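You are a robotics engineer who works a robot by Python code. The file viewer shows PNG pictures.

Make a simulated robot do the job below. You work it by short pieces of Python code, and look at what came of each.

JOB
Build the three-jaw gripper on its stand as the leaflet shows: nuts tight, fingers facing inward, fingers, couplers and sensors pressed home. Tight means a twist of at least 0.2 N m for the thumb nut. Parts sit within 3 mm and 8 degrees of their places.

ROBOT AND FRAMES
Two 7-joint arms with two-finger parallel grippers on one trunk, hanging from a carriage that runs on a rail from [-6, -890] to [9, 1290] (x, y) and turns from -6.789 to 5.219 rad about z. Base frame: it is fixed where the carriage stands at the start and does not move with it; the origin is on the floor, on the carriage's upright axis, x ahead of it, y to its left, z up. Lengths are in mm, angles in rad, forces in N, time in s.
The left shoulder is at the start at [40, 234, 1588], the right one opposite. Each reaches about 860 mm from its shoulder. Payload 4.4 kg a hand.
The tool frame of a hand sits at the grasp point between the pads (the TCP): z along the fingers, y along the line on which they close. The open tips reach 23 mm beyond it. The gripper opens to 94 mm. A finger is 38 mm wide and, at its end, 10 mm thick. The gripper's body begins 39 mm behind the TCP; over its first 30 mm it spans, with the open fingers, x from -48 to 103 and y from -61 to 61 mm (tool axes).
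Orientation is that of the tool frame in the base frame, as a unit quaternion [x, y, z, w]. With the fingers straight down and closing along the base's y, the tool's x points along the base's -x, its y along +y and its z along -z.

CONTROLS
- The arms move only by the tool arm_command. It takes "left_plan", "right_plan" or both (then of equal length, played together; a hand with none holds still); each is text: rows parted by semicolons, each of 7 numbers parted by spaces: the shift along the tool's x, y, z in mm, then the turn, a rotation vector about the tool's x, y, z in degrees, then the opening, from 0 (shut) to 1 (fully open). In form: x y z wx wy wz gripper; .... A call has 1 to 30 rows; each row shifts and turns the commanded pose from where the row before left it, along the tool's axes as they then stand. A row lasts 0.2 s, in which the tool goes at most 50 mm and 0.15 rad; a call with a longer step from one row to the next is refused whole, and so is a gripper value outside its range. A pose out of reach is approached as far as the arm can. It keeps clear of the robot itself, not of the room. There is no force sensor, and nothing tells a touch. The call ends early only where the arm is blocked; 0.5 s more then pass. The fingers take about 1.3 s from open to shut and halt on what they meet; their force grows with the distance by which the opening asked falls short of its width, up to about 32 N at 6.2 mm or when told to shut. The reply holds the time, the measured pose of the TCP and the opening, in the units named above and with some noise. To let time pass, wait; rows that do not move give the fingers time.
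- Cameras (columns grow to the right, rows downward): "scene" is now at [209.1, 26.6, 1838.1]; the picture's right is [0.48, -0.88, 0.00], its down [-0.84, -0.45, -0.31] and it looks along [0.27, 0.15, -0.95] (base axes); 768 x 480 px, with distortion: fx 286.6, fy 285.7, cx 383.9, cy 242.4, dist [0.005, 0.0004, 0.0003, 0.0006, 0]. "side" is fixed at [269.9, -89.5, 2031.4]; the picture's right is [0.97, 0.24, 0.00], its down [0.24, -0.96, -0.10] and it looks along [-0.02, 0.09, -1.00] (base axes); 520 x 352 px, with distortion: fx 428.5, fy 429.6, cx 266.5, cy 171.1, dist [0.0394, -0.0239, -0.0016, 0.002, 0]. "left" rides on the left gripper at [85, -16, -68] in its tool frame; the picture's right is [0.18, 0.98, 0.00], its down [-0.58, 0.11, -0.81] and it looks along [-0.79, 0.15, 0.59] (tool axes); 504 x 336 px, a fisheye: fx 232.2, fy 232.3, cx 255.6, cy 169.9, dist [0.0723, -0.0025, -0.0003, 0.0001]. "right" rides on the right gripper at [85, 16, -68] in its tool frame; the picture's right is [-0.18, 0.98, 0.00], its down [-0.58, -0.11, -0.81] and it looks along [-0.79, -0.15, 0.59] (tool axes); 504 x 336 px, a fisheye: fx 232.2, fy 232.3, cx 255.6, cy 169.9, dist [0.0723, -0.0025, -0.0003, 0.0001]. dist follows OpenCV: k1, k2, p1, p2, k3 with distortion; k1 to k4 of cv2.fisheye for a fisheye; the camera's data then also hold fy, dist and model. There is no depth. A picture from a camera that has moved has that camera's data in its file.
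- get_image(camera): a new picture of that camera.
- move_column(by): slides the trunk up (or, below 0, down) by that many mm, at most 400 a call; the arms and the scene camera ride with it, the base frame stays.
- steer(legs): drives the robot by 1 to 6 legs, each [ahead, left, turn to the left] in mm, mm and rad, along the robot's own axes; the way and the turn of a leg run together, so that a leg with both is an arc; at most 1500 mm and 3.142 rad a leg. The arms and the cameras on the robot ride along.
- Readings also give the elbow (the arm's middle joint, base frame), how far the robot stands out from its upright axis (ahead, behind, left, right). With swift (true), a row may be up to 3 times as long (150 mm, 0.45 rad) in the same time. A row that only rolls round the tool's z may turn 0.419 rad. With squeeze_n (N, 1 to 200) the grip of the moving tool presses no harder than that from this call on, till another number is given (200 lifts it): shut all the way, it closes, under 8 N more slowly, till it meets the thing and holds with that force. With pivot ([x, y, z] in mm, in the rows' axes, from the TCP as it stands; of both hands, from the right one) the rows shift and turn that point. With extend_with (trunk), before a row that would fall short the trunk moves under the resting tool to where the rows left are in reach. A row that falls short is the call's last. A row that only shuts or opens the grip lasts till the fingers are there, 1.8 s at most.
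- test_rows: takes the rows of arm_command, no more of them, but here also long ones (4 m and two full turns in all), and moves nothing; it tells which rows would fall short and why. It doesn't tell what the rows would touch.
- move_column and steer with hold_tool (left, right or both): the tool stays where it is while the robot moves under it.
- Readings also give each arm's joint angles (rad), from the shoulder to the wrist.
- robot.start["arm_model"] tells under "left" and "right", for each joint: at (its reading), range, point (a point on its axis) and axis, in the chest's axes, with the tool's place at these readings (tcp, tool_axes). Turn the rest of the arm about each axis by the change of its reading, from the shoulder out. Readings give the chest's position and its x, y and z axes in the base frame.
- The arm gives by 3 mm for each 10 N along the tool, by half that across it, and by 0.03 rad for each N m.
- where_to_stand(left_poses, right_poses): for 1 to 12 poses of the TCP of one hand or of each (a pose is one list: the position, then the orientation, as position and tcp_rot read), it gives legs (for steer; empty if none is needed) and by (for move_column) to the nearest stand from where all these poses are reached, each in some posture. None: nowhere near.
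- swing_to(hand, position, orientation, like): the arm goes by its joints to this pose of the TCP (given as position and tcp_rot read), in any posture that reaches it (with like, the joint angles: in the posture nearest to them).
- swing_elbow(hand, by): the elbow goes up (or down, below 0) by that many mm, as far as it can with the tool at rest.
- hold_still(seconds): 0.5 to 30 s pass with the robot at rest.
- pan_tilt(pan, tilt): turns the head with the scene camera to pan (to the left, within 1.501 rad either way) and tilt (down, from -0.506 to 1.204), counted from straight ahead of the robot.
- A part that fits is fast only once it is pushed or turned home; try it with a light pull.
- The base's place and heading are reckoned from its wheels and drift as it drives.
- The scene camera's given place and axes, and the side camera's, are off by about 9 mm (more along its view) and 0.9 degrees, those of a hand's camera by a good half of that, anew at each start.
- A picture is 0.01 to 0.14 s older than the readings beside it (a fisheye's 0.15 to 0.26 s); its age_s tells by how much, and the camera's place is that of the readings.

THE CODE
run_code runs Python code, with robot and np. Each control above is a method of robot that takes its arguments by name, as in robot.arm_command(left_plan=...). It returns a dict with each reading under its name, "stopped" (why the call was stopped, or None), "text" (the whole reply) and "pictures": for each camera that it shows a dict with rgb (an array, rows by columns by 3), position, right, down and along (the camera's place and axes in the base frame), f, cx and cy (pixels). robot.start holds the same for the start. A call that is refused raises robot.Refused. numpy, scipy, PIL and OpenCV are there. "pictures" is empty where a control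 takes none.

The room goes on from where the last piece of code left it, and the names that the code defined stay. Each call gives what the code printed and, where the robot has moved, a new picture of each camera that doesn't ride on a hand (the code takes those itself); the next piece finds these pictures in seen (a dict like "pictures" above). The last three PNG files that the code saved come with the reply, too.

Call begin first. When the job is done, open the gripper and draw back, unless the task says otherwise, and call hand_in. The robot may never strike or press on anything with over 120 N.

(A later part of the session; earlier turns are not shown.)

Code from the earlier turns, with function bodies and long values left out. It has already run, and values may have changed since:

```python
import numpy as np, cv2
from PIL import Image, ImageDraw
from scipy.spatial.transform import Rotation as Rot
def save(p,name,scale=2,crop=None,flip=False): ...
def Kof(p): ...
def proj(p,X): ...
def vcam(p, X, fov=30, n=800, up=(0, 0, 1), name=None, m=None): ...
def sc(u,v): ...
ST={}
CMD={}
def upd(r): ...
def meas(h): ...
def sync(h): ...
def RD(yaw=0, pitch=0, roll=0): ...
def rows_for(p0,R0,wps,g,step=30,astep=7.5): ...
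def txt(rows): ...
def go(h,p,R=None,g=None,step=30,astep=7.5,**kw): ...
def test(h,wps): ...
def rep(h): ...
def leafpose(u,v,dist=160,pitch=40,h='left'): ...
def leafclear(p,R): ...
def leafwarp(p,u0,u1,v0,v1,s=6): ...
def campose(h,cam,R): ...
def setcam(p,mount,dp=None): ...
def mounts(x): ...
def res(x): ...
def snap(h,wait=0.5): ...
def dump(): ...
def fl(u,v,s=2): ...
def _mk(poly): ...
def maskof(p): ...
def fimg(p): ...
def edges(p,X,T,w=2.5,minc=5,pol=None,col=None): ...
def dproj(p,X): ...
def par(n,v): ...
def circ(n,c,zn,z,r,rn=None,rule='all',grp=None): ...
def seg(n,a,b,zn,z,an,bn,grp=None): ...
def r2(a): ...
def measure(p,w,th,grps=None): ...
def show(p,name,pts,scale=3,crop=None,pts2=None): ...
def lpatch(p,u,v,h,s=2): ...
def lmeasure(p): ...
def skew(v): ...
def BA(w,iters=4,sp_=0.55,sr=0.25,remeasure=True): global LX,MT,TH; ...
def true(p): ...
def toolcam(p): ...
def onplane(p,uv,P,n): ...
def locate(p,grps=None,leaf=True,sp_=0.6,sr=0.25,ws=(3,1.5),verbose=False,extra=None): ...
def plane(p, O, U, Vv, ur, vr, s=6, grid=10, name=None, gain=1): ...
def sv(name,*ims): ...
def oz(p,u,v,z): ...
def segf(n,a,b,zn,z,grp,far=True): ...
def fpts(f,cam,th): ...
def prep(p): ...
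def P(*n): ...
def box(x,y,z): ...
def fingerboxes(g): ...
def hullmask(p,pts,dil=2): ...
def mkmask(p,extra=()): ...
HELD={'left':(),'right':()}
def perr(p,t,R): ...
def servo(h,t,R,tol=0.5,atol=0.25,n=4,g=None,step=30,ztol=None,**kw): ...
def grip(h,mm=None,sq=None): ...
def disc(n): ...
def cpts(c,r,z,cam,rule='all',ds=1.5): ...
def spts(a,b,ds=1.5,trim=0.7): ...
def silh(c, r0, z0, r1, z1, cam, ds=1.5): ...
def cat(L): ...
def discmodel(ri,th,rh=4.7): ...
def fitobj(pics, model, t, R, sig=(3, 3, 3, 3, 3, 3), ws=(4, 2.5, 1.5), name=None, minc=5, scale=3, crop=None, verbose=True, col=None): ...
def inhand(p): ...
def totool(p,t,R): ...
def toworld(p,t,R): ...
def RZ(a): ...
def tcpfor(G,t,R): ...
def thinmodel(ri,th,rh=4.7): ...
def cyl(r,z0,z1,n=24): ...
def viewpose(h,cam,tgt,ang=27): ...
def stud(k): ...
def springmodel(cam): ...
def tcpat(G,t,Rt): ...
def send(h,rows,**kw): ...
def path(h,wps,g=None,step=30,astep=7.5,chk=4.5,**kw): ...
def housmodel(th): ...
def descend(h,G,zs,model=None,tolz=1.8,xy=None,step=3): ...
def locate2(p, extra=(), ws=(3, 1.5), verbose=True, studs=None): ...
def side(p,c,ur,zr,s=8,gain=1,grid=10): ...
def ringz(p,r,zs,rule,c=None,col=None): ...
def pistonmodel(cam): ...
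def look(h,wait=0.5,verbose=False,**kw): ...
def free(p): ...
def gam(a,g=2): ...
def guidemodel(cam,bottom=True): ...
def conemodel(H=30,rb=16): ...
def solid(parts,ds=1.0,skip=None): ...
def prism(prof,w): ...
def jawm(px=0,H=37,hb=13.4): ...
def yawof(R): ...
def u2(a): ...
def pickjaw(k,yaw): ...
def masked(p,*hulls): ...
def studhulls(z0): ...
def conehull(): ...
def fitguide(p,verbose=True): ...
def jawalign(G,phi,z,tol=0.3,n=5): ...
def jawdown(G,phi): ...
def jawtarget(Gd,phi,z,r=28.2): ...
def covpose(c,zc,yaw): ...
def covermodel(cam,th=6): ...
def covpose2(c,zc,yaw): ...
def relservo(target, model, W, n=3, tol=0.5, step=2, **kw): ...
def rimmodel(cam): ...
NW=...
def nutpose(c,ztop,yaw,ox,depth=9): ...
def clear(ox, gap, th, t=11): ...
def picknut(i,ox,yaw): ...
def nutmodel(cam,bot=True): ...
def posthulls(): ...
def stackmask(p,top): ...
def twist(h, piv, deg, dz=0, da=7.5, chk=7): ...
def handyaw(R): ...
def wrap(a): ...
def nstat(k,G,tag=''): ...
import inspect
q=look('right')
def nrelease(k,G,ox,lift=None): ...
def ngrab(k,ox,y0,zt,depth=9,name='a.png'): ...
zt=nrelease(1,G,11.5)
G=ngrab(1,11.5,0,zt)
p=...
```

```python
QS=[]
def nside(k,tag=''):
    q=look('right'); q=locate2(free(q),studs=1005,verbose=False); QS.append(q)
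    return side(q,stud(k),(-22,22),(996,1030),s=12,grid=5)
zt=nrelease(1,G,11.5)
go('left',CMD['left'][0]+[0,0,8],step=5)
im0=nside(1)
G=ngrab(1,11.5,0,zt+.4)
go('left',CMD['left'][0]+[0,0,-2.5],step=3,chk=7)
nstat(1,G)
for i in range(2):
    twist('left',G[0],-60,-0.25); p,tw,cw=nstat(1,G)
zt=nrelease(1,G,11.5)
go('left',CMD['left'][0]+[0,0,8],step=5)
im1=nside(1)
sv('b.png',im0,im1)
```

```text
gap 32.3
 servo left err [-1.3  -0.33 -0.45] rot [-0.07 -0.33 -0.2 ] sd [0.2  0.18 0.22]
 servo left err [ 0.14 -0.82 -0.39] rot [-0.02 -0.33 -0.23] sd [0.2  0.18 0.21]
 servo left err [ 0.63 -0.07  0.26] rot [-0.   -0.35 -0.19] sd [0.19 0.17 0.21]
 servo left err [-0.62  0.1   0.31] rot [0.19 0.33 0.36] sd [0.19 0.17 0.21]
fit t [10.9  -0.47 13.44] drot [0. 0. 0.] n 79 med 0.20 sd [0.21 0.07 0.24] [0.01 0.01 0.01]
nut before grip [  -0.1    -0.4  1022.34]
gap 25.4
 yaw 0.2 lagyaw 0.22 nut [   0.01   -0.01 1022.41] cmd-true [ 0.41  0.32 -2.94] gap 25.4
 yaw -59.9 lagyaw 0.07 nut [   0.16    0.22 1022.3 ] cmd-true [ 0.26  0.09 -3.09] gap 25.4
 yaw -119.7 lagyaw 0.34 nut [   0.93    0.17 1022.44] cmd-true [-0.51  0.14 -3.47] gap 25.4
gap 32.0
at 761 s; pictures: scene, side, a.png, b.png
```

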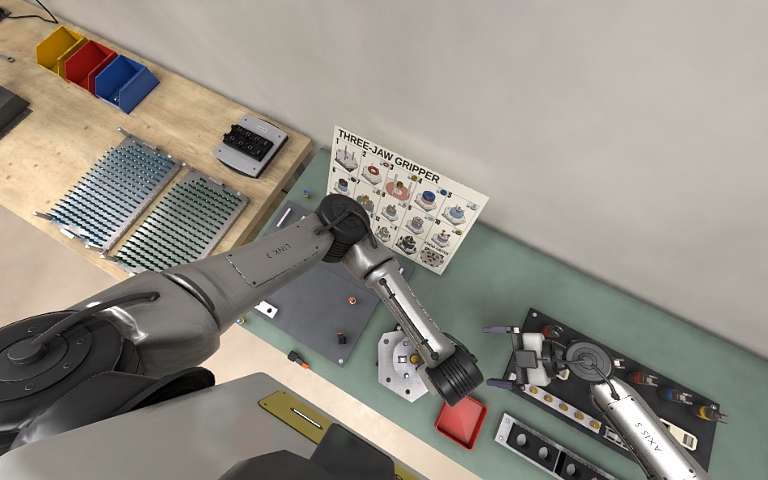

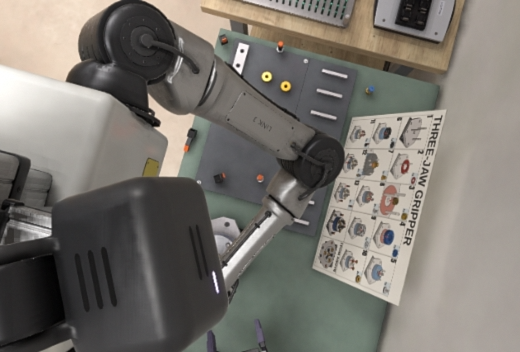

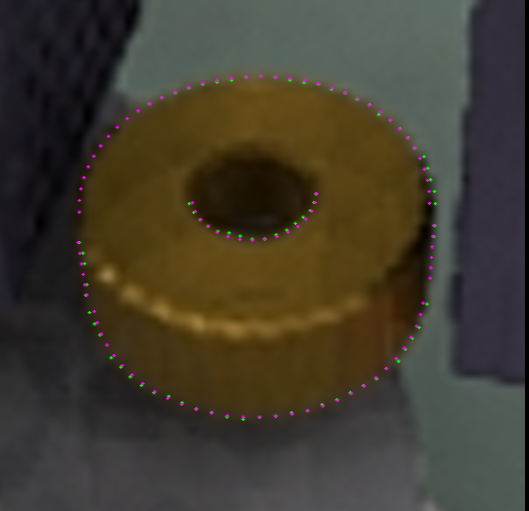

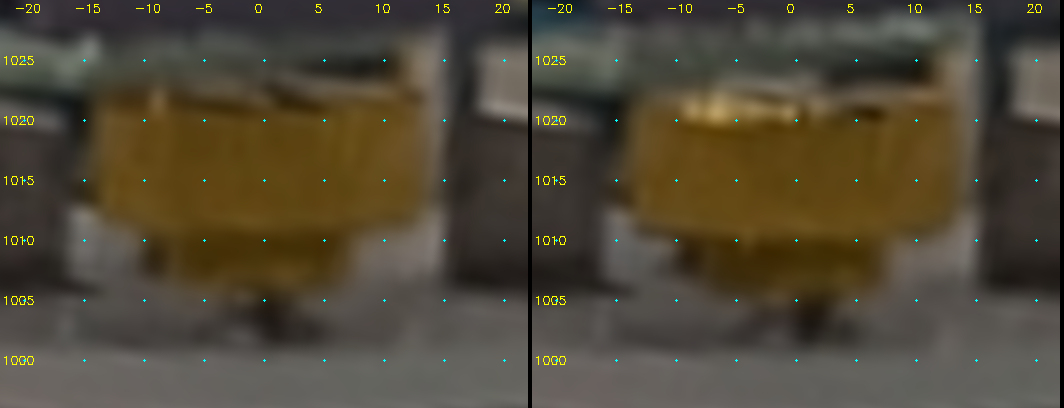

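```python
def stroke(k,ox,y0,zt,parts=(60,60),push=2.0,pitch=1.5,depth=9):
    G=ngrab(k,ox,y0,zt,depth)
    p=look('left'); z0=toworld(p,*G)[0][2]
    lag=p['t'][2]-CMD['left'][0][2]
    go('left',CMD['left'][0]+[0,0,-max(0.3,push-lag)],step=3,chk=7)
    hit=False
    for a in parts:
        twist('left',G[0],-a,-pitch*a/360); p,tw,cw=nstat(k,G)
        if wrap(handyaw(p['Rw'])-handyaw(CMD['left'][1]))>0.9: hit=True; break
    return G,z0,hit
ims=[im1]
for i in range(3):
    G,z0,hit=stroke(1,11.5,0,zt-0.3 if i==0 else z0-0.5)
    if hit: print('HIT'); break
    zt=nrelease(1,G,11.5)
    go('left',CMD['left'][0]+[0,0,6],step=5)
    ims.append(nside(1))
sv('b.png',*ims[-3:])
```

```text
servo left err [1.45 0.24 0.91] rot [-0.04  0.51  0.02] sd [0.2  0.19 0.23]
 servo left err [-1.03 -0.03 -0.04] rot [0.22 0.07 0.11] sd [0.19 0.18 0.21]
 servo left err [-1.16  0.05 -0.12] rot [0.15 0.09 0.15] sd [0.19 0.17 0.21]
 servo left err [ 0.35 -0.34 -0.08] rot [-0.34 -0.2   0.02] sd [0.2  0.18 0.21]
fit t [12.06  0.15 12.65] drot [ 0.  0. -0.] n 81 med 0.16 sd [0.2  0.07 0.24] [0.01 0.01 0.01]
nut before grip [  -0.17   -0.27 1022.07]
gap 25.5
 yaw -59.8 lagyaw 0.19 nut [   0.49   -0.04 1021.99] cmd-true [-0.97  0.3  -2.16] gap 25.5
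 yaw -119.7 lagyaw 0.25 nut [   0.3     0.04 1021.32] cmd-true [-0.78  0.23 -1.74] gap 25.5
gap 32.7
 servo left err [-0.02 -0.51  0.53] rot [-0.05 -0.06 -0.21] sd [0.2  0.18 0.22]
 servo left err [ 0.4  -0.48  0.42] rot [-0.08  0.07  0.24] sd [0.2  0.18 0.23]
 servo left err [ 0.11 -0.76 -0.39] rot [-0.07 -0.05  0.32] sd [0.19 0.17 0.21]
 servo left err [-0.45  0.07 -0.43] rot [-0.07 -0.05 -0.2 ] sd [0.19 0.17 0.21]
fit t [11.21 -0.46 12.19] drot [ 0.  0. -0.] n 84 med 0.17 sd [0.2  0.07 0.23] [0.01 0.01 0.01]
nut before grip [  -0.16   -0.36 1021.6 ]
gap 25.3
 yaw -60.2 lagyaw -0.16 nut [   0.37    0.11 1022.73] cmd-true [-0.05  0.09 -2.36] gap 25.3
 yaw -120.3 lagyaw -0.33 nut [   0.36    0.08 1022.3 ] cmd-true [-0.03  0.12 -2.19] gap 25.3
gap 32.4
 servo left err [-0.92 -0.52  0.84] rot [ 0.01 -0.1  -0.23] sd [0.19 0.18 0.22]
 servo left err [ 0.07 -0.07  0.59] rot [ 0.07 -0.09  0.23] sd [0.19 0.18 0.22]
 servo left err [ 0.2   0.18 -0.12] rot [-0.03 -0.07  0.22] sd [0.19 0.17 0.2 ]
fit t [11.85 -0.3  13.22] drot [ 0.  0. -0.] n 85 med 0.18 sd [0.2  0.07 0.24] [0.01 0.01 0.01]
nut before grip [  -0.13   -0.17 1021.45]
gap 25.3
 yaw -60.0 lagyaw -0.03 nut [  -0.29    0.01 1021.29] cmd-true [-0.05  0.12 -2.01] gap 25.3
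 yaw -120.1 lagyaw -0.06 nut [   0.48    0.29 1021.19] cmd-true [-0.81 -0.16 -2.17] gap 25.3
gap 32.2
at 820 s; pictures: scene, side, a.png, b.png
```

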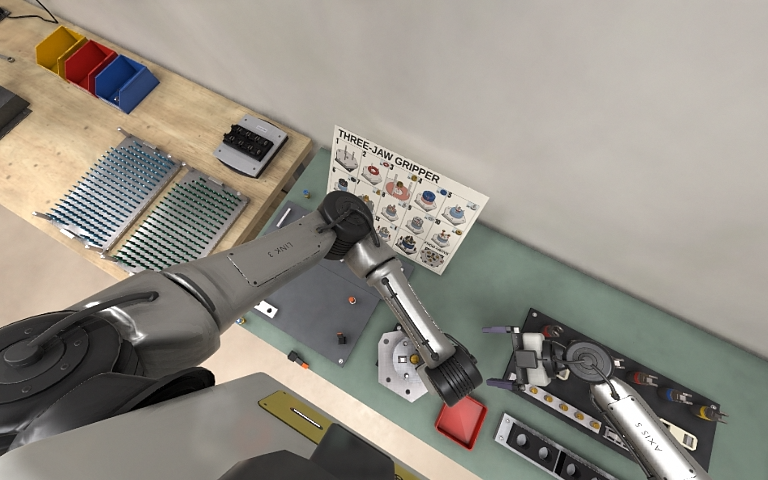

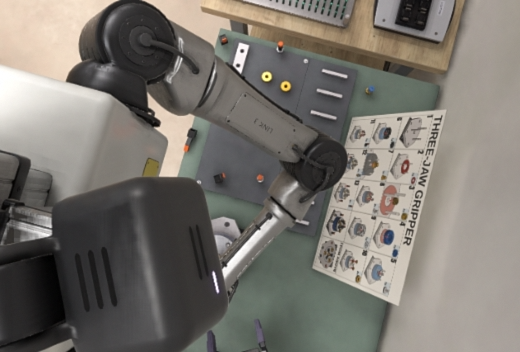

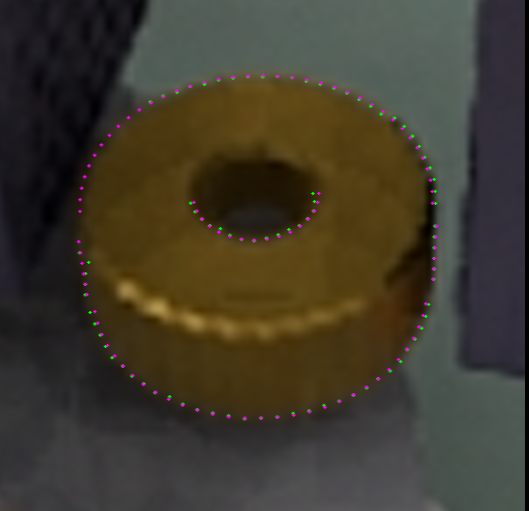

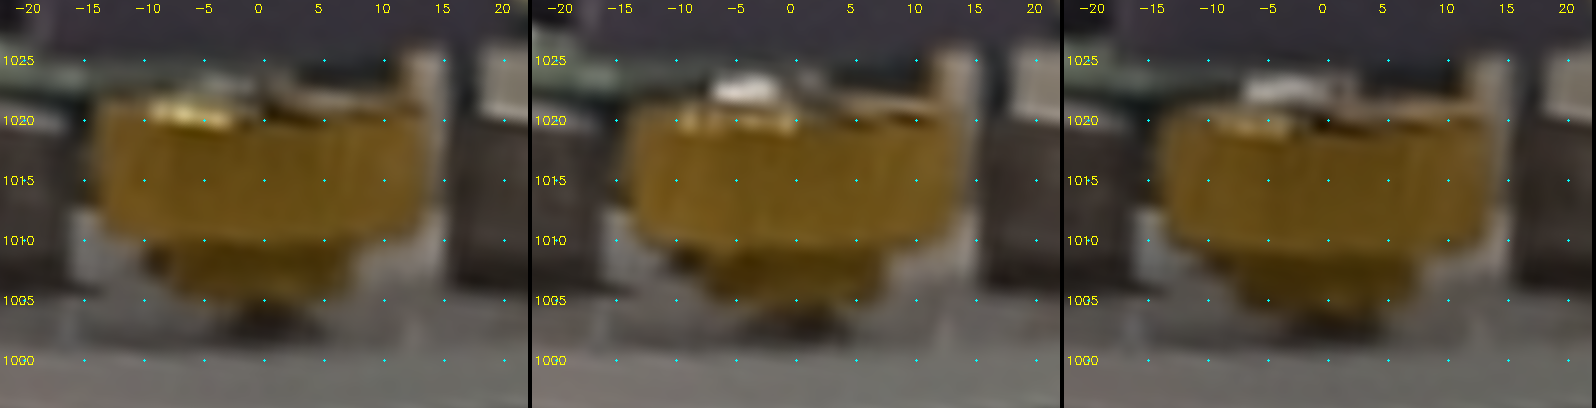

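```python
import io,contextlib
def quiet(f,*a,keep=('nut','HIT'),**k):
    s=io.StringIO()
    try:
        with contextlib.redirect_stdout(s): r=f(*a,**k)
    except Exception:
        print(s.getvalue()); raise
    for l in s.getvalue().split('\n'):
        if any(x in l for x in keep): print(l)
    return r
zn=1021.0
for i in range(5):
    G,z0,hit=quiet(stroke,1,11.5,0,zn,pitch=1.25)
    if hit: print('HIT'); break
    quiet(nrelease,1,G,11.5); zn=0.5*(zn+z0)-0.41
    go('left',CMD['left'][0]+[0,0,6],step=5)
    ims.append(nside(1))
sv('b.png',*ims[-3:])
```

```text
nut before grip [  -0.05   -0.3  1020.71]
 yaw -59.5 lagyaw 0.51 nut [   0.22    0.05 1020.55] cmd-true [ 0.22  0.21 -2.11] gap 25.3
 yaw -119.8 lagyaw 0.23 nut [   0.29    0.05 1020.04] cmd-true [ 0.16  0.2  -1.8 ] gap 25.3
nut before grip [  -0.04   -0.3  1020.48]
 yaw -59.9 lagyaw 0.14 nut [   0.34    0.21 1020.42] cmd-true [ 0.37  0.15 -2.16] gap 25.4
 yaw -120.1 lagyaw -0.13 nut [   0.44    0.05 1019.86] cmd-true [ 0.27  0.31 -1.81] gap 25.4
nut before grip [  -0.1    -0.23 1020.15]
 yaw -60.0 lagyaw 0.00 nut [   0.06   -0.   1019.93] cmd-true [-0.78  0.18 -2.09] gap 25.4
 yaw -120.1 lagyaw -0.13 nut [   0.23    0.01 1019.52] cmd-true [-0.95  0.17 -1.88] gap 25.4
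nut before grip [  -0.02   -0.24 1019.58]
 yaw -59.8 lagyaw 0.22 nut [   0.36    0.12 1019.61] cmd-true [ 0.09  0.17 -2.21] gap 25.1
 yaw -120.0 lagyaw 0.03 nut [   0.72    0.25 1019.63] cmd-true [-0.27  0.04 -2.44] gap 25.1
nut before grip [  -0.12   -0.38 1019.07]
 yaw -59.8 lagyaw 0.18 nut [   0.51   -0.16 1018.98] cmd-true [-0.42  0.43 -2.1 ] gap 25.1
 yaw -119.9 lagyaw 0.06 nut [   0.33   -0.16 1018.78] cmd-true [-0.24  0.43 -2.11] gap 25.1
at 920 s; pictures: scene, side, a.png, b.png
```

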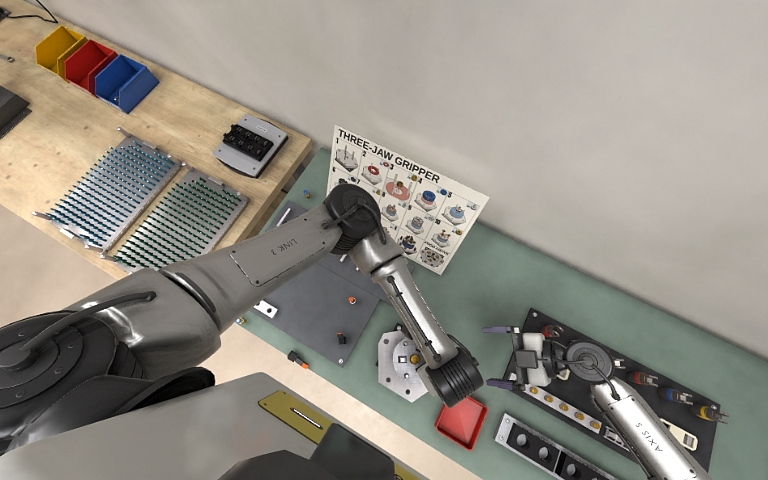

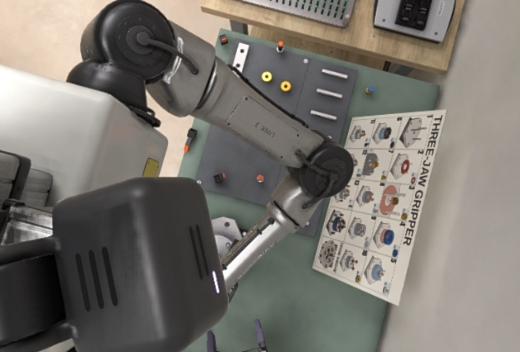

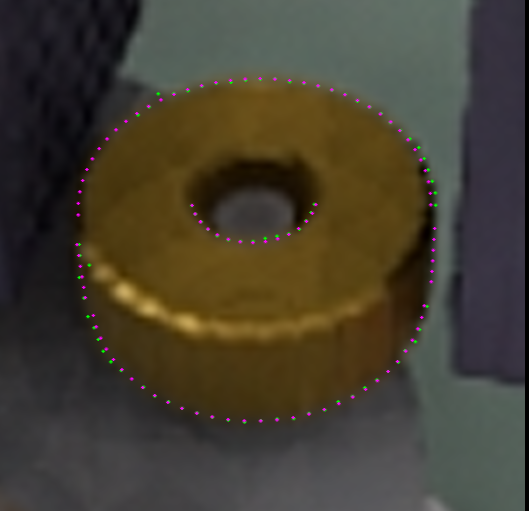

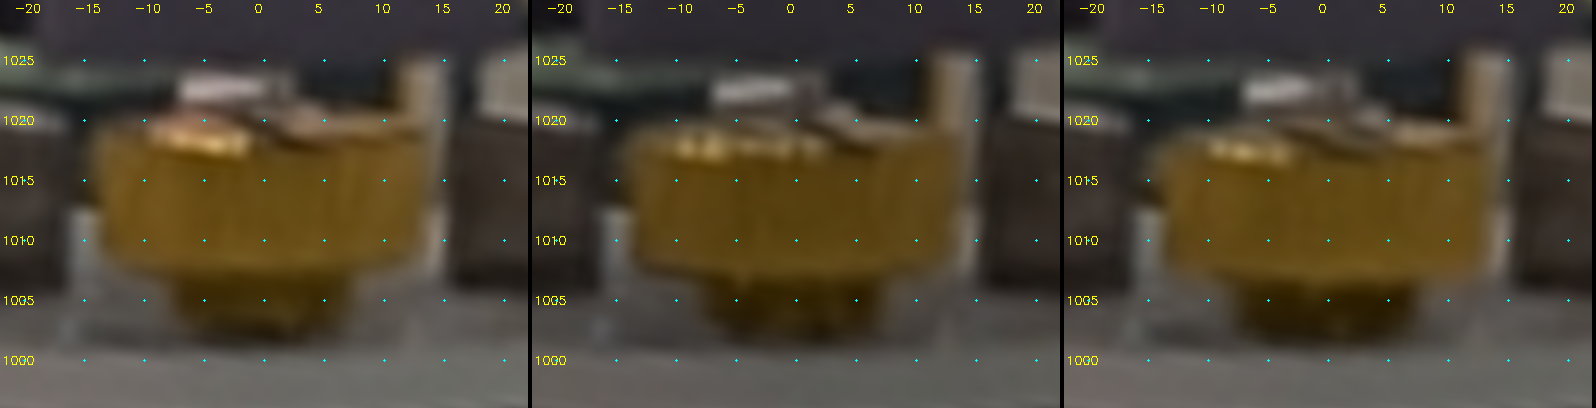

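```python
for i in range(2):
    G,z0,hit=quiet(stroke,1,11.5,0,zn,parts=(20,)*6,pitch=1.25)
    if hit: print('HIT'); break
    quiet(nrelease,1,G,11.5); zn=max(0.5*(zn+z0)-0.41,1018.2)
    go('left',CMD['left'][0]+[0,0,6],step=5)
    ims.append(nside(1))
sv('b.png',*ims[-3:])
```

```text
nut before grip [  -0.03   -0.36 1018.7 ]
 yaw -20.0 lagyaw -0.02 nut [  -0.11   -0.13 1018.5 ] cmd-true [-0.31  0.39 -2.  ] gap 25.6
 yaw -40.0 lagyaw -0.04 nut [   0.16    0.35 1019.  ] cmd-true [-0.58 -0.1  -2.57] gap 25.6
 yaw -60.1 lagyaw -0.10 nut [  -0.24    0.04 1018.2 ] cmd-true [-0.18  0.22 -1.84] gap 25.6
 yaw -80.2 lagyaw -0.20 nut [   0.32   -0.43 1018.57] cmd-true [-0.74  0.69 -2.28] gap 25.6
 yaw -100.0 lagyaw -0.00 nut [   0.22    0.08 1017.92] cmd-true [-0.65  0.18 -1.7 ] gap 25.6
 yaw -120.2 lagyaw -0.22 nut [   0.58   -0.03 1018.48] cmd-true [-1.    0.29 -2.32] gap 25.6
nut before grip [   0.05   -0.34 1018.36]
 yaw -20.0 lagyaw 0.02 nut [  -0.16    0.14 1018.66] cmd-true [ 0.06  0.17 -2.26] gap 25.1
 yaw -39.9 lagyaw 0.12 nut [   0.07    0.15 1018.35] cmd-true [-0.17  0.15 -2.02] gap 25.1
 yaw -59.8 lagyaw 0.18 nut [   0.5     0.32 1018.64] cmd-true [-0.6  -0.01 -2.38] gap 25.1
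 yaw -80.1 lagyaw -0.05 nut [   0.25    0.34 1018.4 ] cmd-true [-0.35 -0.03 -2.21] gap 25.2
 yaw -99.6 lagyaw 0.36 nut [   0.96   -0.12 1018.98] cmd-true [-1.06  0.43 -2.85] gap 25.2
 yaw -119.5 lagyaw 0.50 nut [   0.38    0.44 1018.03] cmd-true [-0.48 -0.14 -1.97] gap 25.7
at 969 s; pictures: scene, side, a.png, b.png
```

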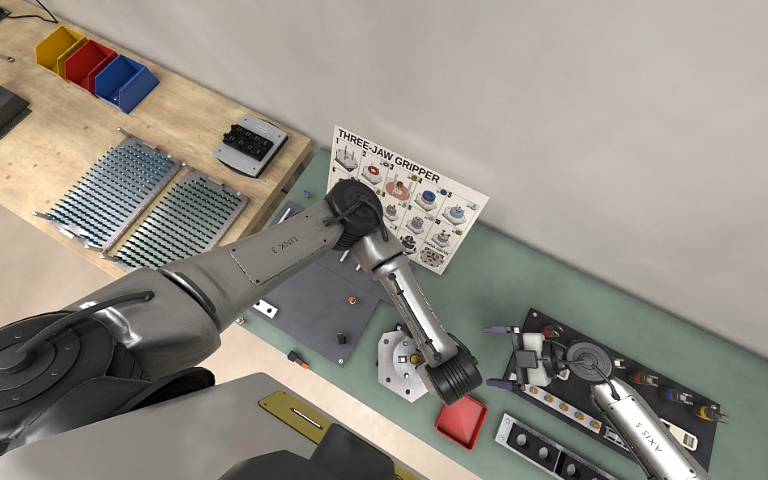

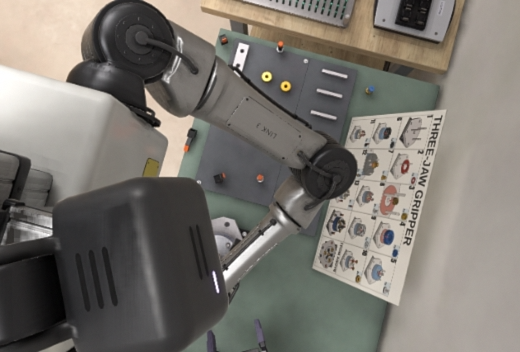

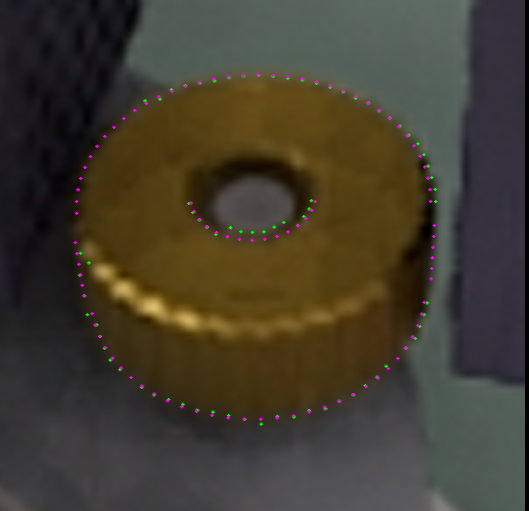

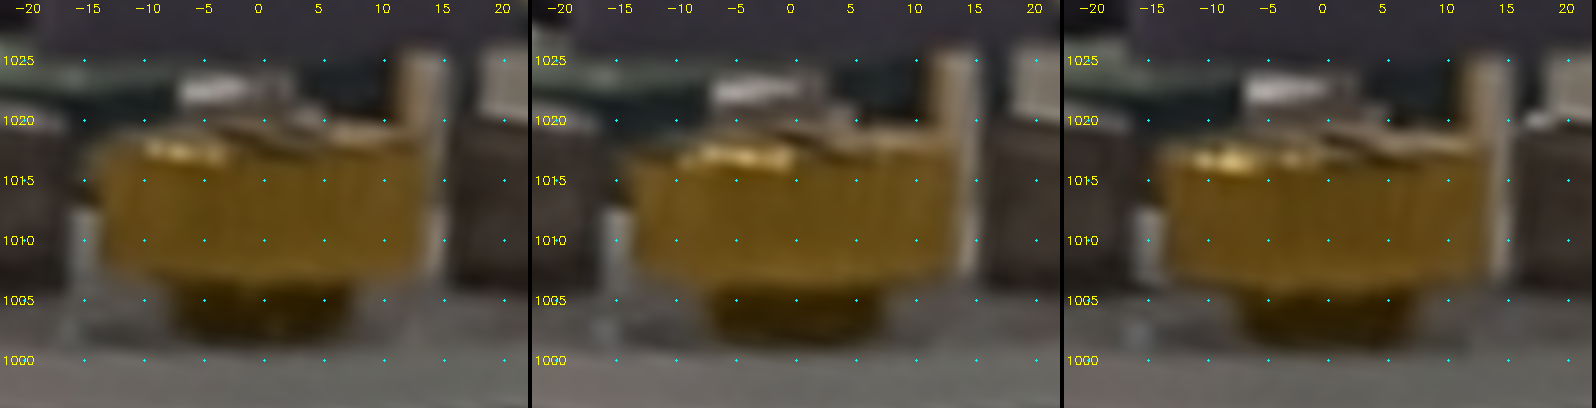

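```python
def ncrop(p,G,s=6):
    q=inhand(p); u=proj(q,G[0][None]+[0,0,4])[0].astype(int)
    a=p['rgb'][u[1]-36:u[1]+36,u[0]-38:u[0]+38][::-1,::-1]
    return Image.fromarray(np.ascontiguousarray(gam(a,1.5))).resize((76*s,72*s),Image.BICUBIC)
def lagy(p): return wrap(handyaw(p['Rw'])-handyaw(CMD['left'][1]))
G=quiet(ngrab,1,11.5,0,1018.2)
p,tw,cw=nstat(1,G); CR=[p]
for a in (5,5,10,10,10):
    twist('left',G[0],-a,0); p,tw,cw=nstat(1,G); CR.append(p)
grip('left',32.5,200)
p,tw,cw=nstat(1,G); CR.append(p)
print(type(show(p,None,np.zeros((0,2)),3,(200,100,300,200))))
```

```text
nut before grip [  -0.17   -0.18 1018.16]
 yaw 0.4 lagyaw 0.35 nut [  -0.01   -0.05 1018.06] cmd-true [0.07 0.19 0.14] gap 25.2
 yaw -4.1 lagyaw 0.91 nut [   0.     -0.07 1017.95] cmd-true [0.05 0.21 0.25] gap 25.4
 yaw -9.4 lagyaw 0.55 nut [  -0.5     0.12 1017.78] cmd-true [0.56 0.02 0.42] gap 25.8
 yaw -19.7 lagyaw 0.30 nut [  -0.49    0.07 1018.09] cmd-true [0.55 0.07 0.11] gap 25.8
 yaw -29.3 lagyaw 0.71 nut [  -0.32   -0.07 1018.16] cmd-true [0.38 0.21 0.05] gap 25.2
 yaw -39.5 lagyaw 0.53 nut [  -0.27    0.04 1018.42] cmd-true [ 0.32  0.1  -0.22] gap 25.7
gap 32.6
 yaw -39.5 lagyaw 0.48 nut [  -0.16    0.01 1018.35] cmd-true [ 0.22  0.13 -0.15] gap 32.6
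<class 'numpy.ndarray'>
at 987 s; pictures: scene, side, a.png
```

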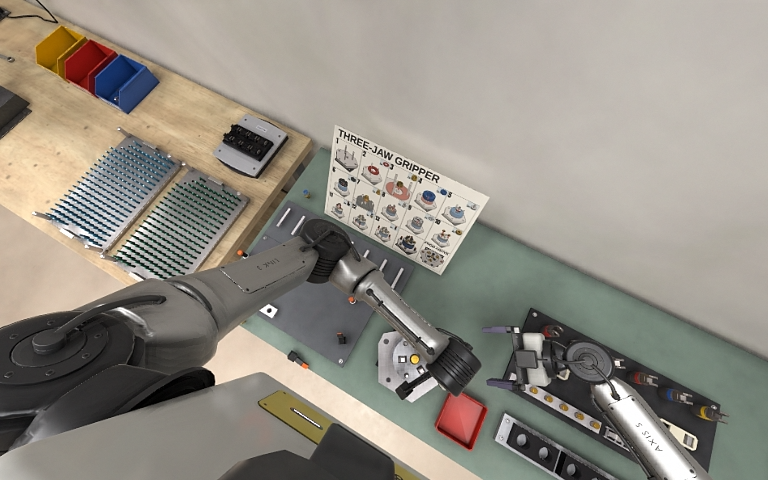

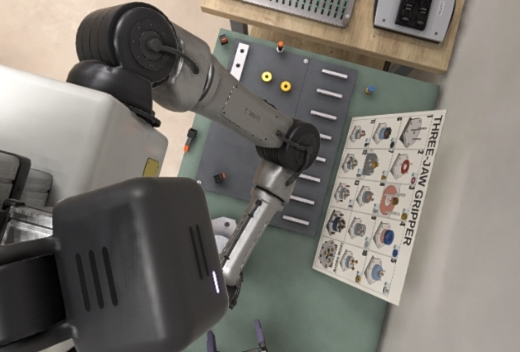

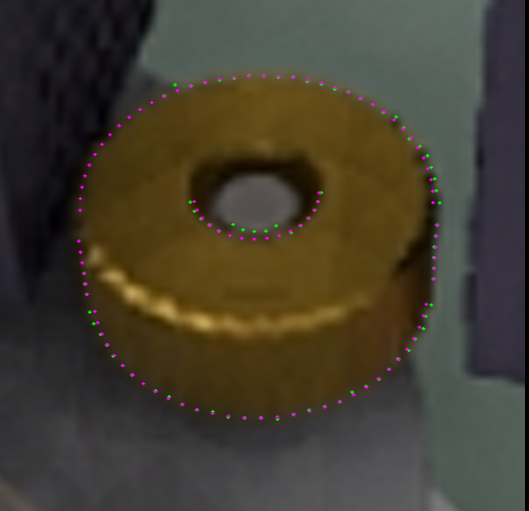

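```python
grip('left',0,200)
p,tw,cw=nstat(1,G); c0=CMD['left'][0].copy(); z00=p['t'][2]
for d in (2,4,6,8):
    go('left',c0-[0,0,d],step=2,chk=10)
    p=look('left'); print('cmd down',d,'hand sank %.2f'%(z00-p['t'][2]),'force ~%.0f N'%((d-(z00-p['t'][2]))/0.3),'gap',p['gap'])
    if z00-p['t'][2]>2.5: break
go('left',c0-[0,0,max(0,z00-p['t'][2])],step=3,chk=10)
p,tw,cw=nstat(1,G)
```

```text
gap 25.9
 yaw -39.5 lagyaw 0.49 nut [  -0.18   -0.   1018.35] cmd-true [ 0.24  0.14 -0.15] gap 25.9
cmd down 2 hand sank 0.00 force ~7 N gap 25.9
cmd down 4 hand sank 0.04 force ~13 N gap 25.9
cmd down 6 hand sank 0.14 force ~20 N gap 25.6
cmd down 8 hand sank 1.09 force ~23 N gap 25.7
 yaw -39.4 lagyaw 0.63 nut [   0.09   -0.14 1017.15] cmd-true [-0.03  0.28 -0.04] gap 25.7
at 994 s; pictures: scene, side
```

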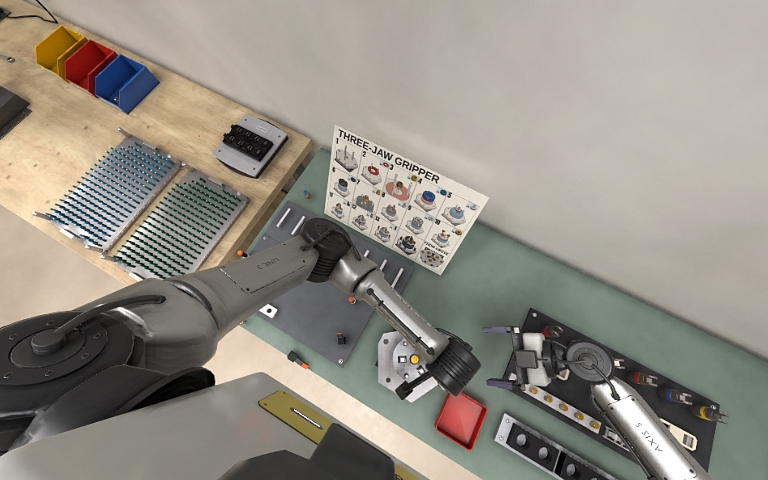

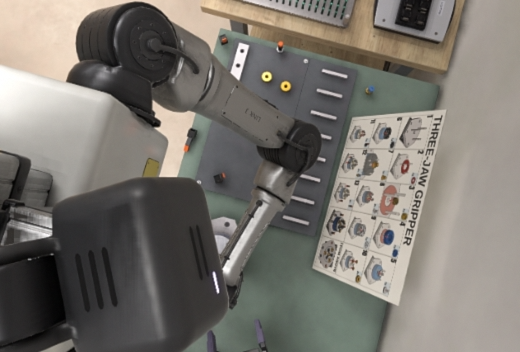

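```python
for a in (15,15,15,15,15):
    twist('left',G[0],-a,0,da=3); p,tw,cw=nstat(1,G)
quiet(nrelease,1,G,11.5)
go('left',CMD['left'][0]+[0,0,45],step=10)
print(CMD['left'][0],handyaw(CMD['left'][1]))
print(NW)
print(test('left',[(np.r_[200,100,1060.],RD(-90)),(nutpose(NW[1][0][:2],904.1,-60,-11.5)[0]+[0,0,120],RD(-60))]))
```

```text
yaw -54.8 lagyaw 0.24 nut [  -0.14    0.53 1017.26] cmd-true [ 0.19 -0.39 -0.15] gap 25.7
 yaw -69.5 lagyaw 0.51 nut [   0.      0.58 1017.37] cmd-true [ 0.05 -0.44 -0.27] gap 25.7
 yaw -84.5 lagyaw 0.52 nut [   0.07   -0.03 1017.2 ] cmd-true [-0.02  0.17 -0.09] gap 26.0
 yaw -99.2 lagyaw 0.81 nut [   0.37    0.33 1017.41] cmd-true [-0.32 -0.19 -0.31] gap 25.5
 yaw -114.3 lagyaw 0.72 nut [  -0.24   -0.59 1016.5 ] cmd-true [0.3  0.73 0.61] gap 26.2
[ 198.6  -277.19 1089.1 ] -114.99999999999997
[(array([160.  , 188.13, 904.34]), Rotation.from_matrix(array([[ 1.,  0.,  0.],
                            [-0.,  1., -0.],
                            [-0.,  0.,  1.]]))), (array([180.98, 255.94, 904.3 ]), Rotation.from_matrix(array([[ 1., -0., -0.],
                            [ 0.,  1.,  0.],
                            [ 0., -0.,  1.]]))), (array([237.53, 243.58, 904.16]), Rotation.from_matrix(array([[ 1.,  0.,  0.],
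                            [-0.,  1.,  0.],
                            [-0., -0.,  1.]])))]
every row is in reach
at 1008 s; pictures: scene, side
```

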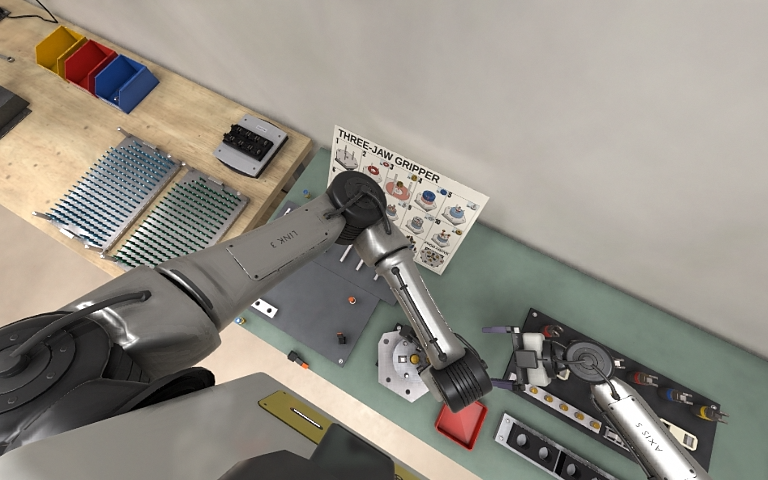

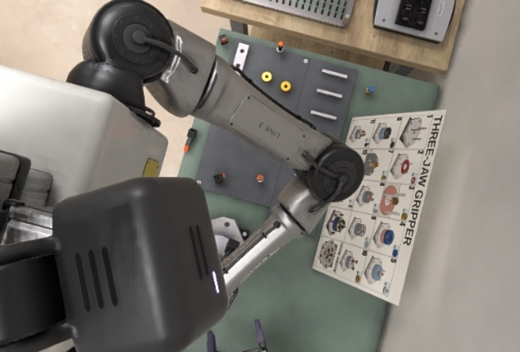

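```python
print(ST['left_elbow'] if 'left_elbow' in ST else [k for k in ST if 'elbow' in k])
path('left',[(np.r_[200,100,1060.],RD(-40)),(nutpose(NW[1][0][:2],904.1,0,-11.5)[0]+[0,0,120],RD(0))])
G0,G=picknut(1,-11.5,0)
print(G0[0],G[0])
```

```text
[355.6, 3.0, 1292.4]
 servo left err [-2.46  0.67  0.9 ] rot [-0.09  0.13  0.2 ] sd [0.08 0.13 0.23]
 servo left err [-0.56 -0.58 -0.11] rot [-0.05  0.2   0.19] sd [0.09 0.15 0.25]
fit t [180.73 255.85 904.26] drot [-0.  0.  0.] n 63 med 0.14 sd [0.18 0.08 0.14] [0.01 0.01 0.01]
 servo left err [-0.46 -0.91 -0.21] rot [-0.13  0.18  0.25] sd [0.05 0.07 0.13]
 servo left err [ 0.17 -0.55 -0.1 ] rot [ 0.02 -0.29 -0.28] sd [0.05 0.07 0.13]
fit t [-11.18   0.47  12.11] drot [ 0. -0. -0.] n 89 med 0.15 sd [0.24 0.07 0.21] [0.01 0.01 0.01]
gap 25.8
fit t [-11.22   0.05  12.09] drot [-0.03  0.06  0.  ] n 50 med 0.13 sd [0.27 0.13 0.25] [0.45 0.38 0.01]
[-11.18   0.47  12.11] [-11.22   0.05  12.09]
at 1021 s; pictures: scene, side, a.png
```

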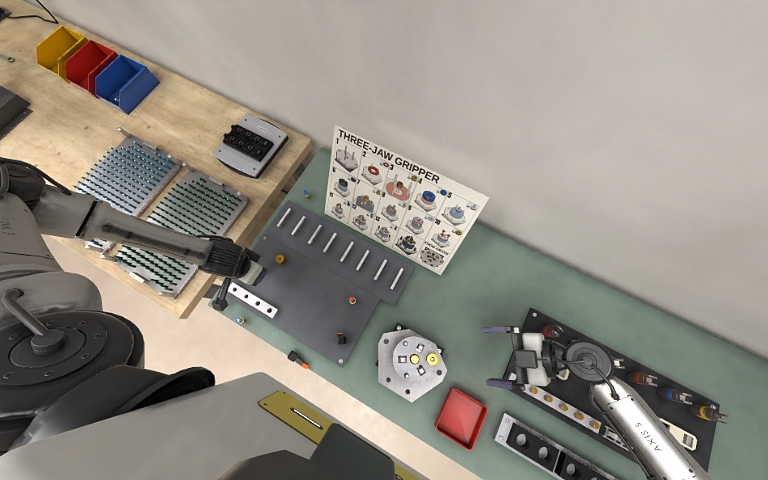

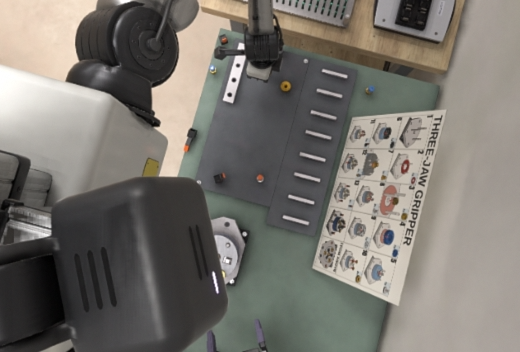

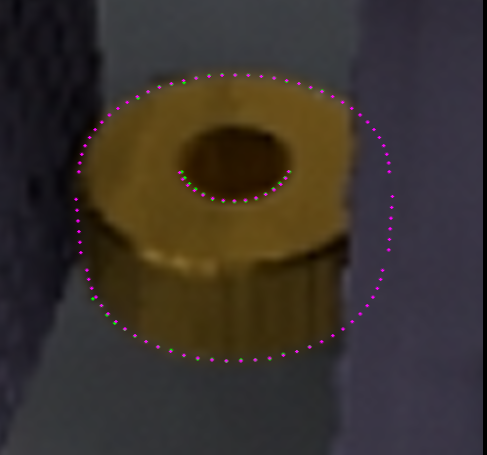

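```python
def nplace(k,G,yaw):
    R=RD(yaw)
    T=tcpat(G,np.r_[stud(k),1038.5],R)
    path('left',[(np.r_[CMD['left'][0][:2],1050],CMD['left'][1]),(np.r_[200,60,1075.],RD(yaw/2)),(T[0]+[0,0,25],R)])
    p=servo('left',*T,n=3,step=8,tol=0.35)
    G=fitobj(inhand(p),nutmodel,*G,sig=(.4,.4,.3,.3,.3,.01),ws=(2,1.2))
    p=descend('left',G,[1035,1032,1029.5,1027,1025,1023.3,1022],xy=stud(k),tolz=1.5)
    return G,p
G,p=nplace(2,G,-60)
save(p,'a.png',flip=True); sv('b.png',nside(2))
```

```text
servo left err [-1.9  -2.   -0.04] rot [ 0.2  -0.22  0.05] sd [0.09 0.11 0.11]
 servo left err [-0.76  0.9  -0.37] rot [ 0.13  0.01 -0.24] sd [0.1  0.11 0.11]
 servo left err [-0.42 -0.08 -0.51] rot [ 0.14  0.02 -0.22] sd [0.1  0.12 0.11]
fit t [-11.24   0.09  12.13] drot [ 0.02  0.07 -0.  ] n 50 med 0.16 sd [0.23 0.12 0.21] [0.29 0.27 0.01]
aim 1035 obj [   0.44    0.72 1034.58] [  0.04   0.48 -59.94] lag -0.91
aim 1032 obj [  -0.08   -0.85 1032.5 ] [  0.03   0.51 -59.96] lag -0.4
aim 1029.5 obj [   0.73   -0.21 1028.69] [  0.01   0.51 -59.95] lag -1.21
aim 1027 obj [  -0.14   -0.63 1027.42] [  0.04   0.46 -59.95] lag -0.81
aim 1025 obj [   0.08   -0.11 1023.69] [  0.05   0.5  -59.92] lag -2.11
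aim 1023.3 obj [   0.06   -0.2  1024.46] [  0.05   0.48 -59.95] lag -0.95
aim 1022 obj [   0.19   -0.22 1023.68] [  0.06   0.48 -59.95] lag 0.73
BLOCKED
at 1037 s; pictures: scene, side, a.png, b.png
```

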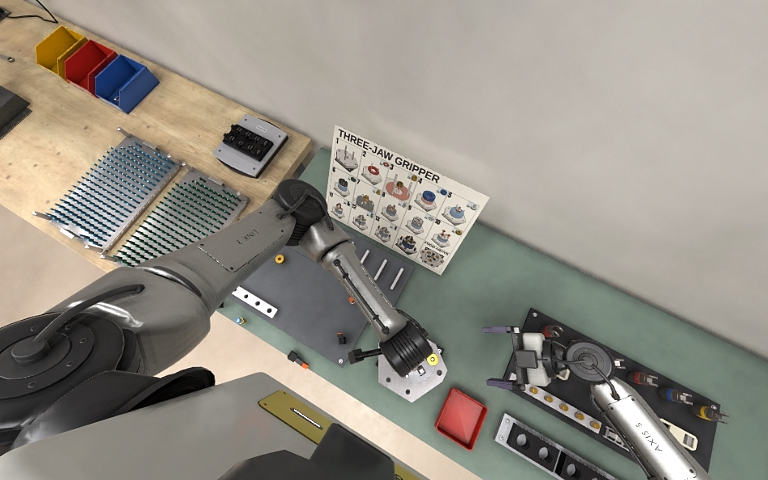

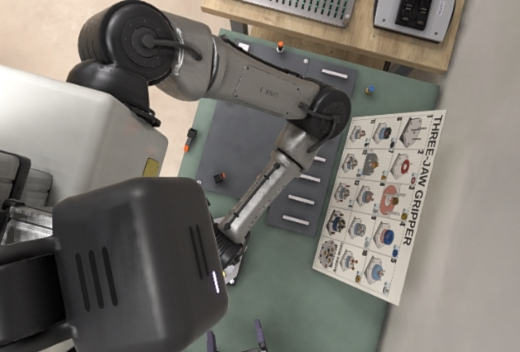

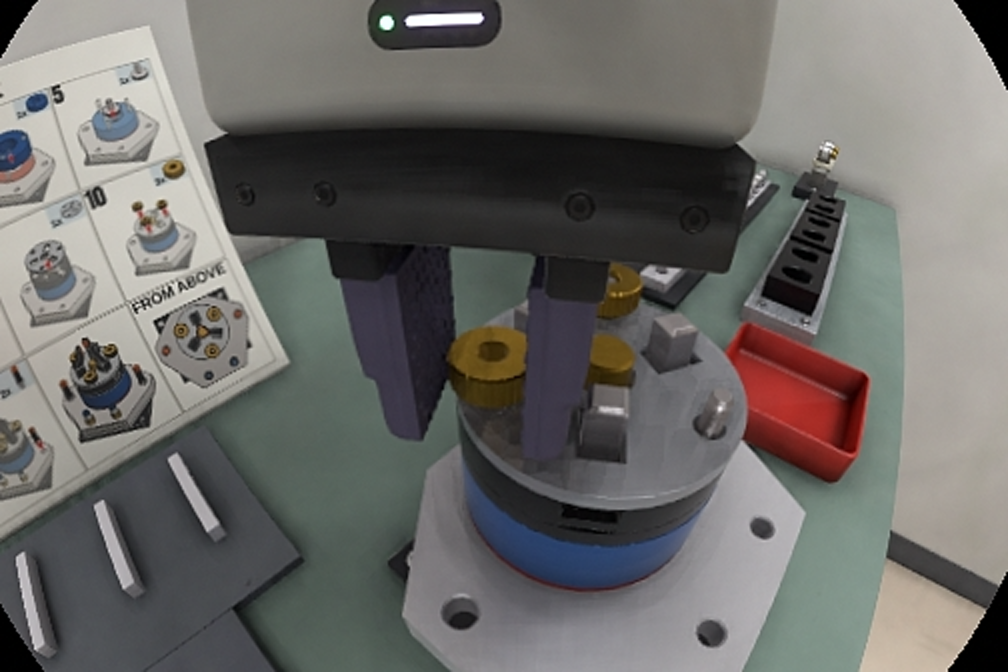

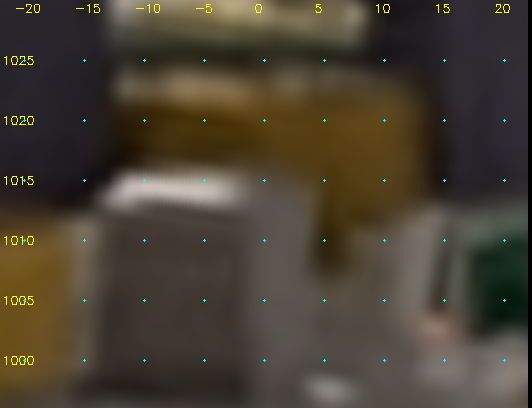

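```python
go('left',CMD['left'][0]+[0,0,-1.6],step=3,chk=7)
nstat(2,G)
for a in (40,40,40):
    twist('left',G[0],-a,-1.25*a/360); p,tw,cw=nstat(2,G)
quiet(nrelease,2,G,-11.5); zn=1023.0
for i in range(3):
    G,z0,hit=quiet(stroke,2,-11.5,-60,zn,pitch=1.25)
    if hit: print('HIT'); break
    quiet(nrelease,2,G,-11.5); zn=0.5*(zn+z0)-0.41
```

```text
yaw -60.3 lagyaw -0.27 nut [   0.2    -0.12 1023.69] cmd-true [-0.62  0.88 -2.33] gap 25.8
 yaw -100.1 lagyaw -0.14 nut [   0.07    0.06 1023.57] cmd-true [-0.49  0.71 -2.35] gap 25.8
 yaw -139.9 lagyaw 0.06 nut [   0.34   -0.17 1023.15] cmd-true [-0.76  0.93 -2.07] gap 25.7
 yaw -179.8 lagyaw 0.16 nut [   0.37   -0.24 1022.83] cmd-true [-0.8   1.   -1.88] gap 25.7
nut before grip [   0.01   -0.19 1022.99]
 yaw -120.3 lagyaw -0.25 nut [   0.47   -0.34 1022.3 ] cmd-true [-0.47  0.58 -1.48] gap 25.3
 yaw 179.9 lagyaw -0.09 nut [   0.32   -0.28 1022.  ] cmd-true [-0.33  0.52 -1.39] gap 25.5
nut before grip [   0.01   -0.13 1022.59]
 yaw -119.6 lagyaw 0.44 nut [   0.4    -0.33 1022.01] cmd-true [-0.2   0.11 -1.7 ] gap 25.4
 yaw -179.8 lagyaw 0.25 nut [   0.31   -0.15 1021.78] cmd-true [-0.1  -0.07 -1.67] gap 25.4
nut before grip [  -0.03   -0.2  1022.19]
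 yaw -120.0 lagyaw -0.01 nut [   0.32   -0.2  1021.92] cmd-true [-0.05 -0.   -1.99] gap 25.3
 yaw 179.9 lagyaw -0.09 nut [   0.62   -0.36 1021.47] cmd-true [-0.35  0.17 -1.76] gap 25.3
at 1102 s; pictures: scene, side, a.png
```

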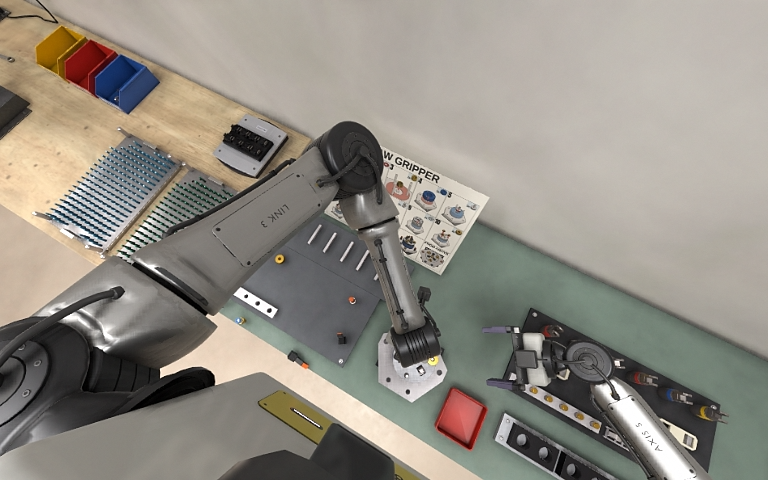

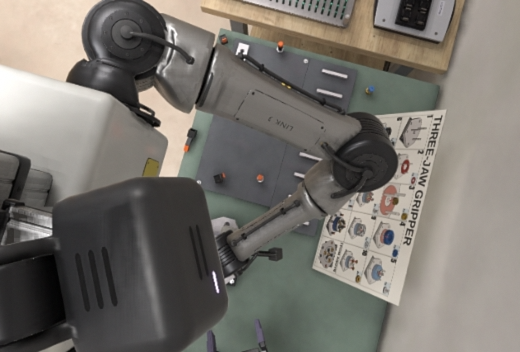

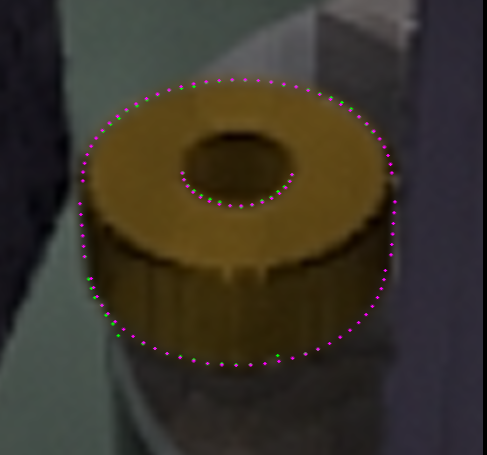

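```python
print(ST['left_elbow'])
for i in range(7):
    G,z0,hit=quiet(stroke,2,-11.5,-60,zn,pitch=1.25,parts=(120,))
    if hit: print('HIT'); break
    quiet(nrelease,2,G,-11.5); zn=0.5*(zn+z0)-0.41
print(ST['left_elbow'],zn)
```

```text
[390.8, 36.9, 1359.9]
nut before grip [  -0.01   -0.15 1021.76]
 yaw 179.9 lagyaw -0.09 nut [   0.48   -0.47 1020.96] cmd-true [-0.7   1.11 -1.75] gap 25.2
nut before grip [  -0.06   -0.05 1021.44]
 yaw -179.7 lagyaw 0.30 nut [   0.37   -0.25 1020.52] cmd-true [-0.1  -0.06 -1.55] gap 25.3
nut before grip [   0.05   -0.06 1020.91]
 yaw -179.9 lagyaw 0.12 nut [   0.4    -0.36 1020.36] cmd-true [-0.27  0.52 -1.8 ] gap 25.1
nut before grip [  -0.04   -0.12 1020.59]
 yaw -179.9 lagyaw 0.14 nut [   0.52   -0.23 1018.91] cmd-true [-0.79  0.96 -1.73] gap 25.1
nut before grip [   0.02   -0.1  1020.06]
 yaw -179.8 lagyaw 0.22 nut [   0.53   -0.56 1019.3 ] cmd-true [-0.5   0.97 -1.72] gap 25.2
nut before grip [   0.05   -0.01 1019.69]
 yaw -179.9 lagyaw 0.07 nut [   0.37   -0.36 1019.16] cmd-true [-0.27  0.49 -1.82] gap 25.4
nut before grip [  -0.04   -0.1  1019.27]
 yaw 179.8 lagyaw -0.15 nut [   0.29   -0.3  1018.45] cmd-true [ 0.14 -0.11 -1.68] gap 25.4
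[392.9, 33.3, 1358.4] 1018.7902478454384
at 1224 s; pictures: scene, side, a.png
```

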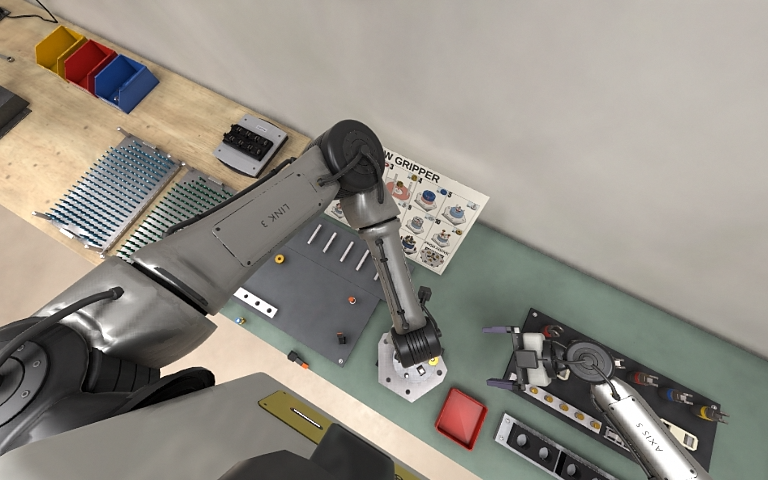

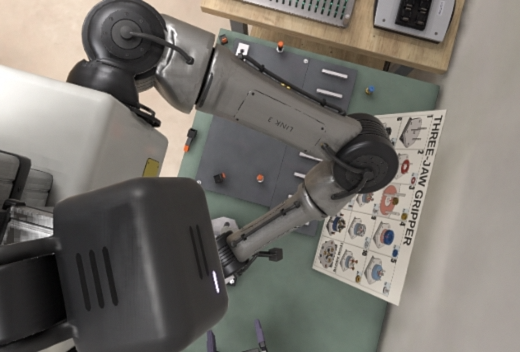

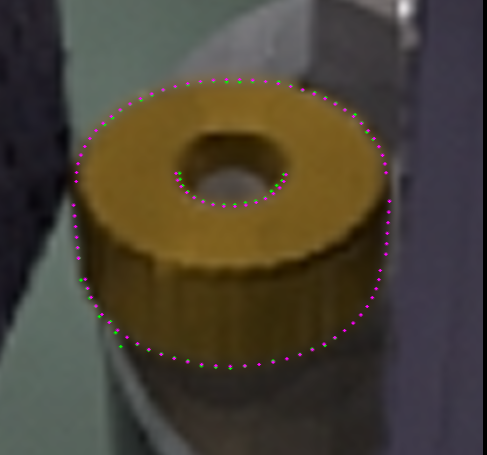

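```python
def tight(k,ox,y0,zt,n=6,a=20):
    G=quiet(ngrab,k,ox,y0,zt)
    go('left',CMD['left'][0]+[0,0,-0.4],step=3,chk=7)
    L=[];Gp=[]
    p=look('left'); L.append(lagy(p)); Gp.append(p['gap'])
    for i in range(n):
        twist('left',G[0],-a,0,da=4); p=look('left'); L.append(lagy(p)); Gp.append(p['gap'])
    print(' lag',np.round(L,2),'gap',Gp)
    quiet(nrelease,k,G,ox)
    return np.array(L),np.array(Gp)
for zt in (1018.7,1018.3,1018.2):
    L,Gp=tight(2,-11.5,-60,zt)
    if np.ptp(Gp[:4])>0.35: break
```

```text
nut before grip [  -0.05   -0.16 1018.85]
 lag [ 0.01  0.03  0.05 -0.02  0.25  0.38  0.14] gap [25.2, 25.2, 25.2, 25.2, 25.2, 25.2, 25.2]
nut before grip [  -0.13   -0.11 1018.48]
 lag [0.13 0.14 0.43 0.45 0.55 0.47 0.62] gap [25.2, 25.2, 25.2, 25.2, 25.2, 25.3, 25.8]
nut before grip [   0.05   -0.05 1018.33]
 lag [-0.25 -0.35 -0.09 -0.01 -0.42  0.09  0.15] gap [25.7, 25.5, 26.0, 25.4, 25.7, 25.8, 25.2]
at 1296 s; pictures: scene, side, a.png
```

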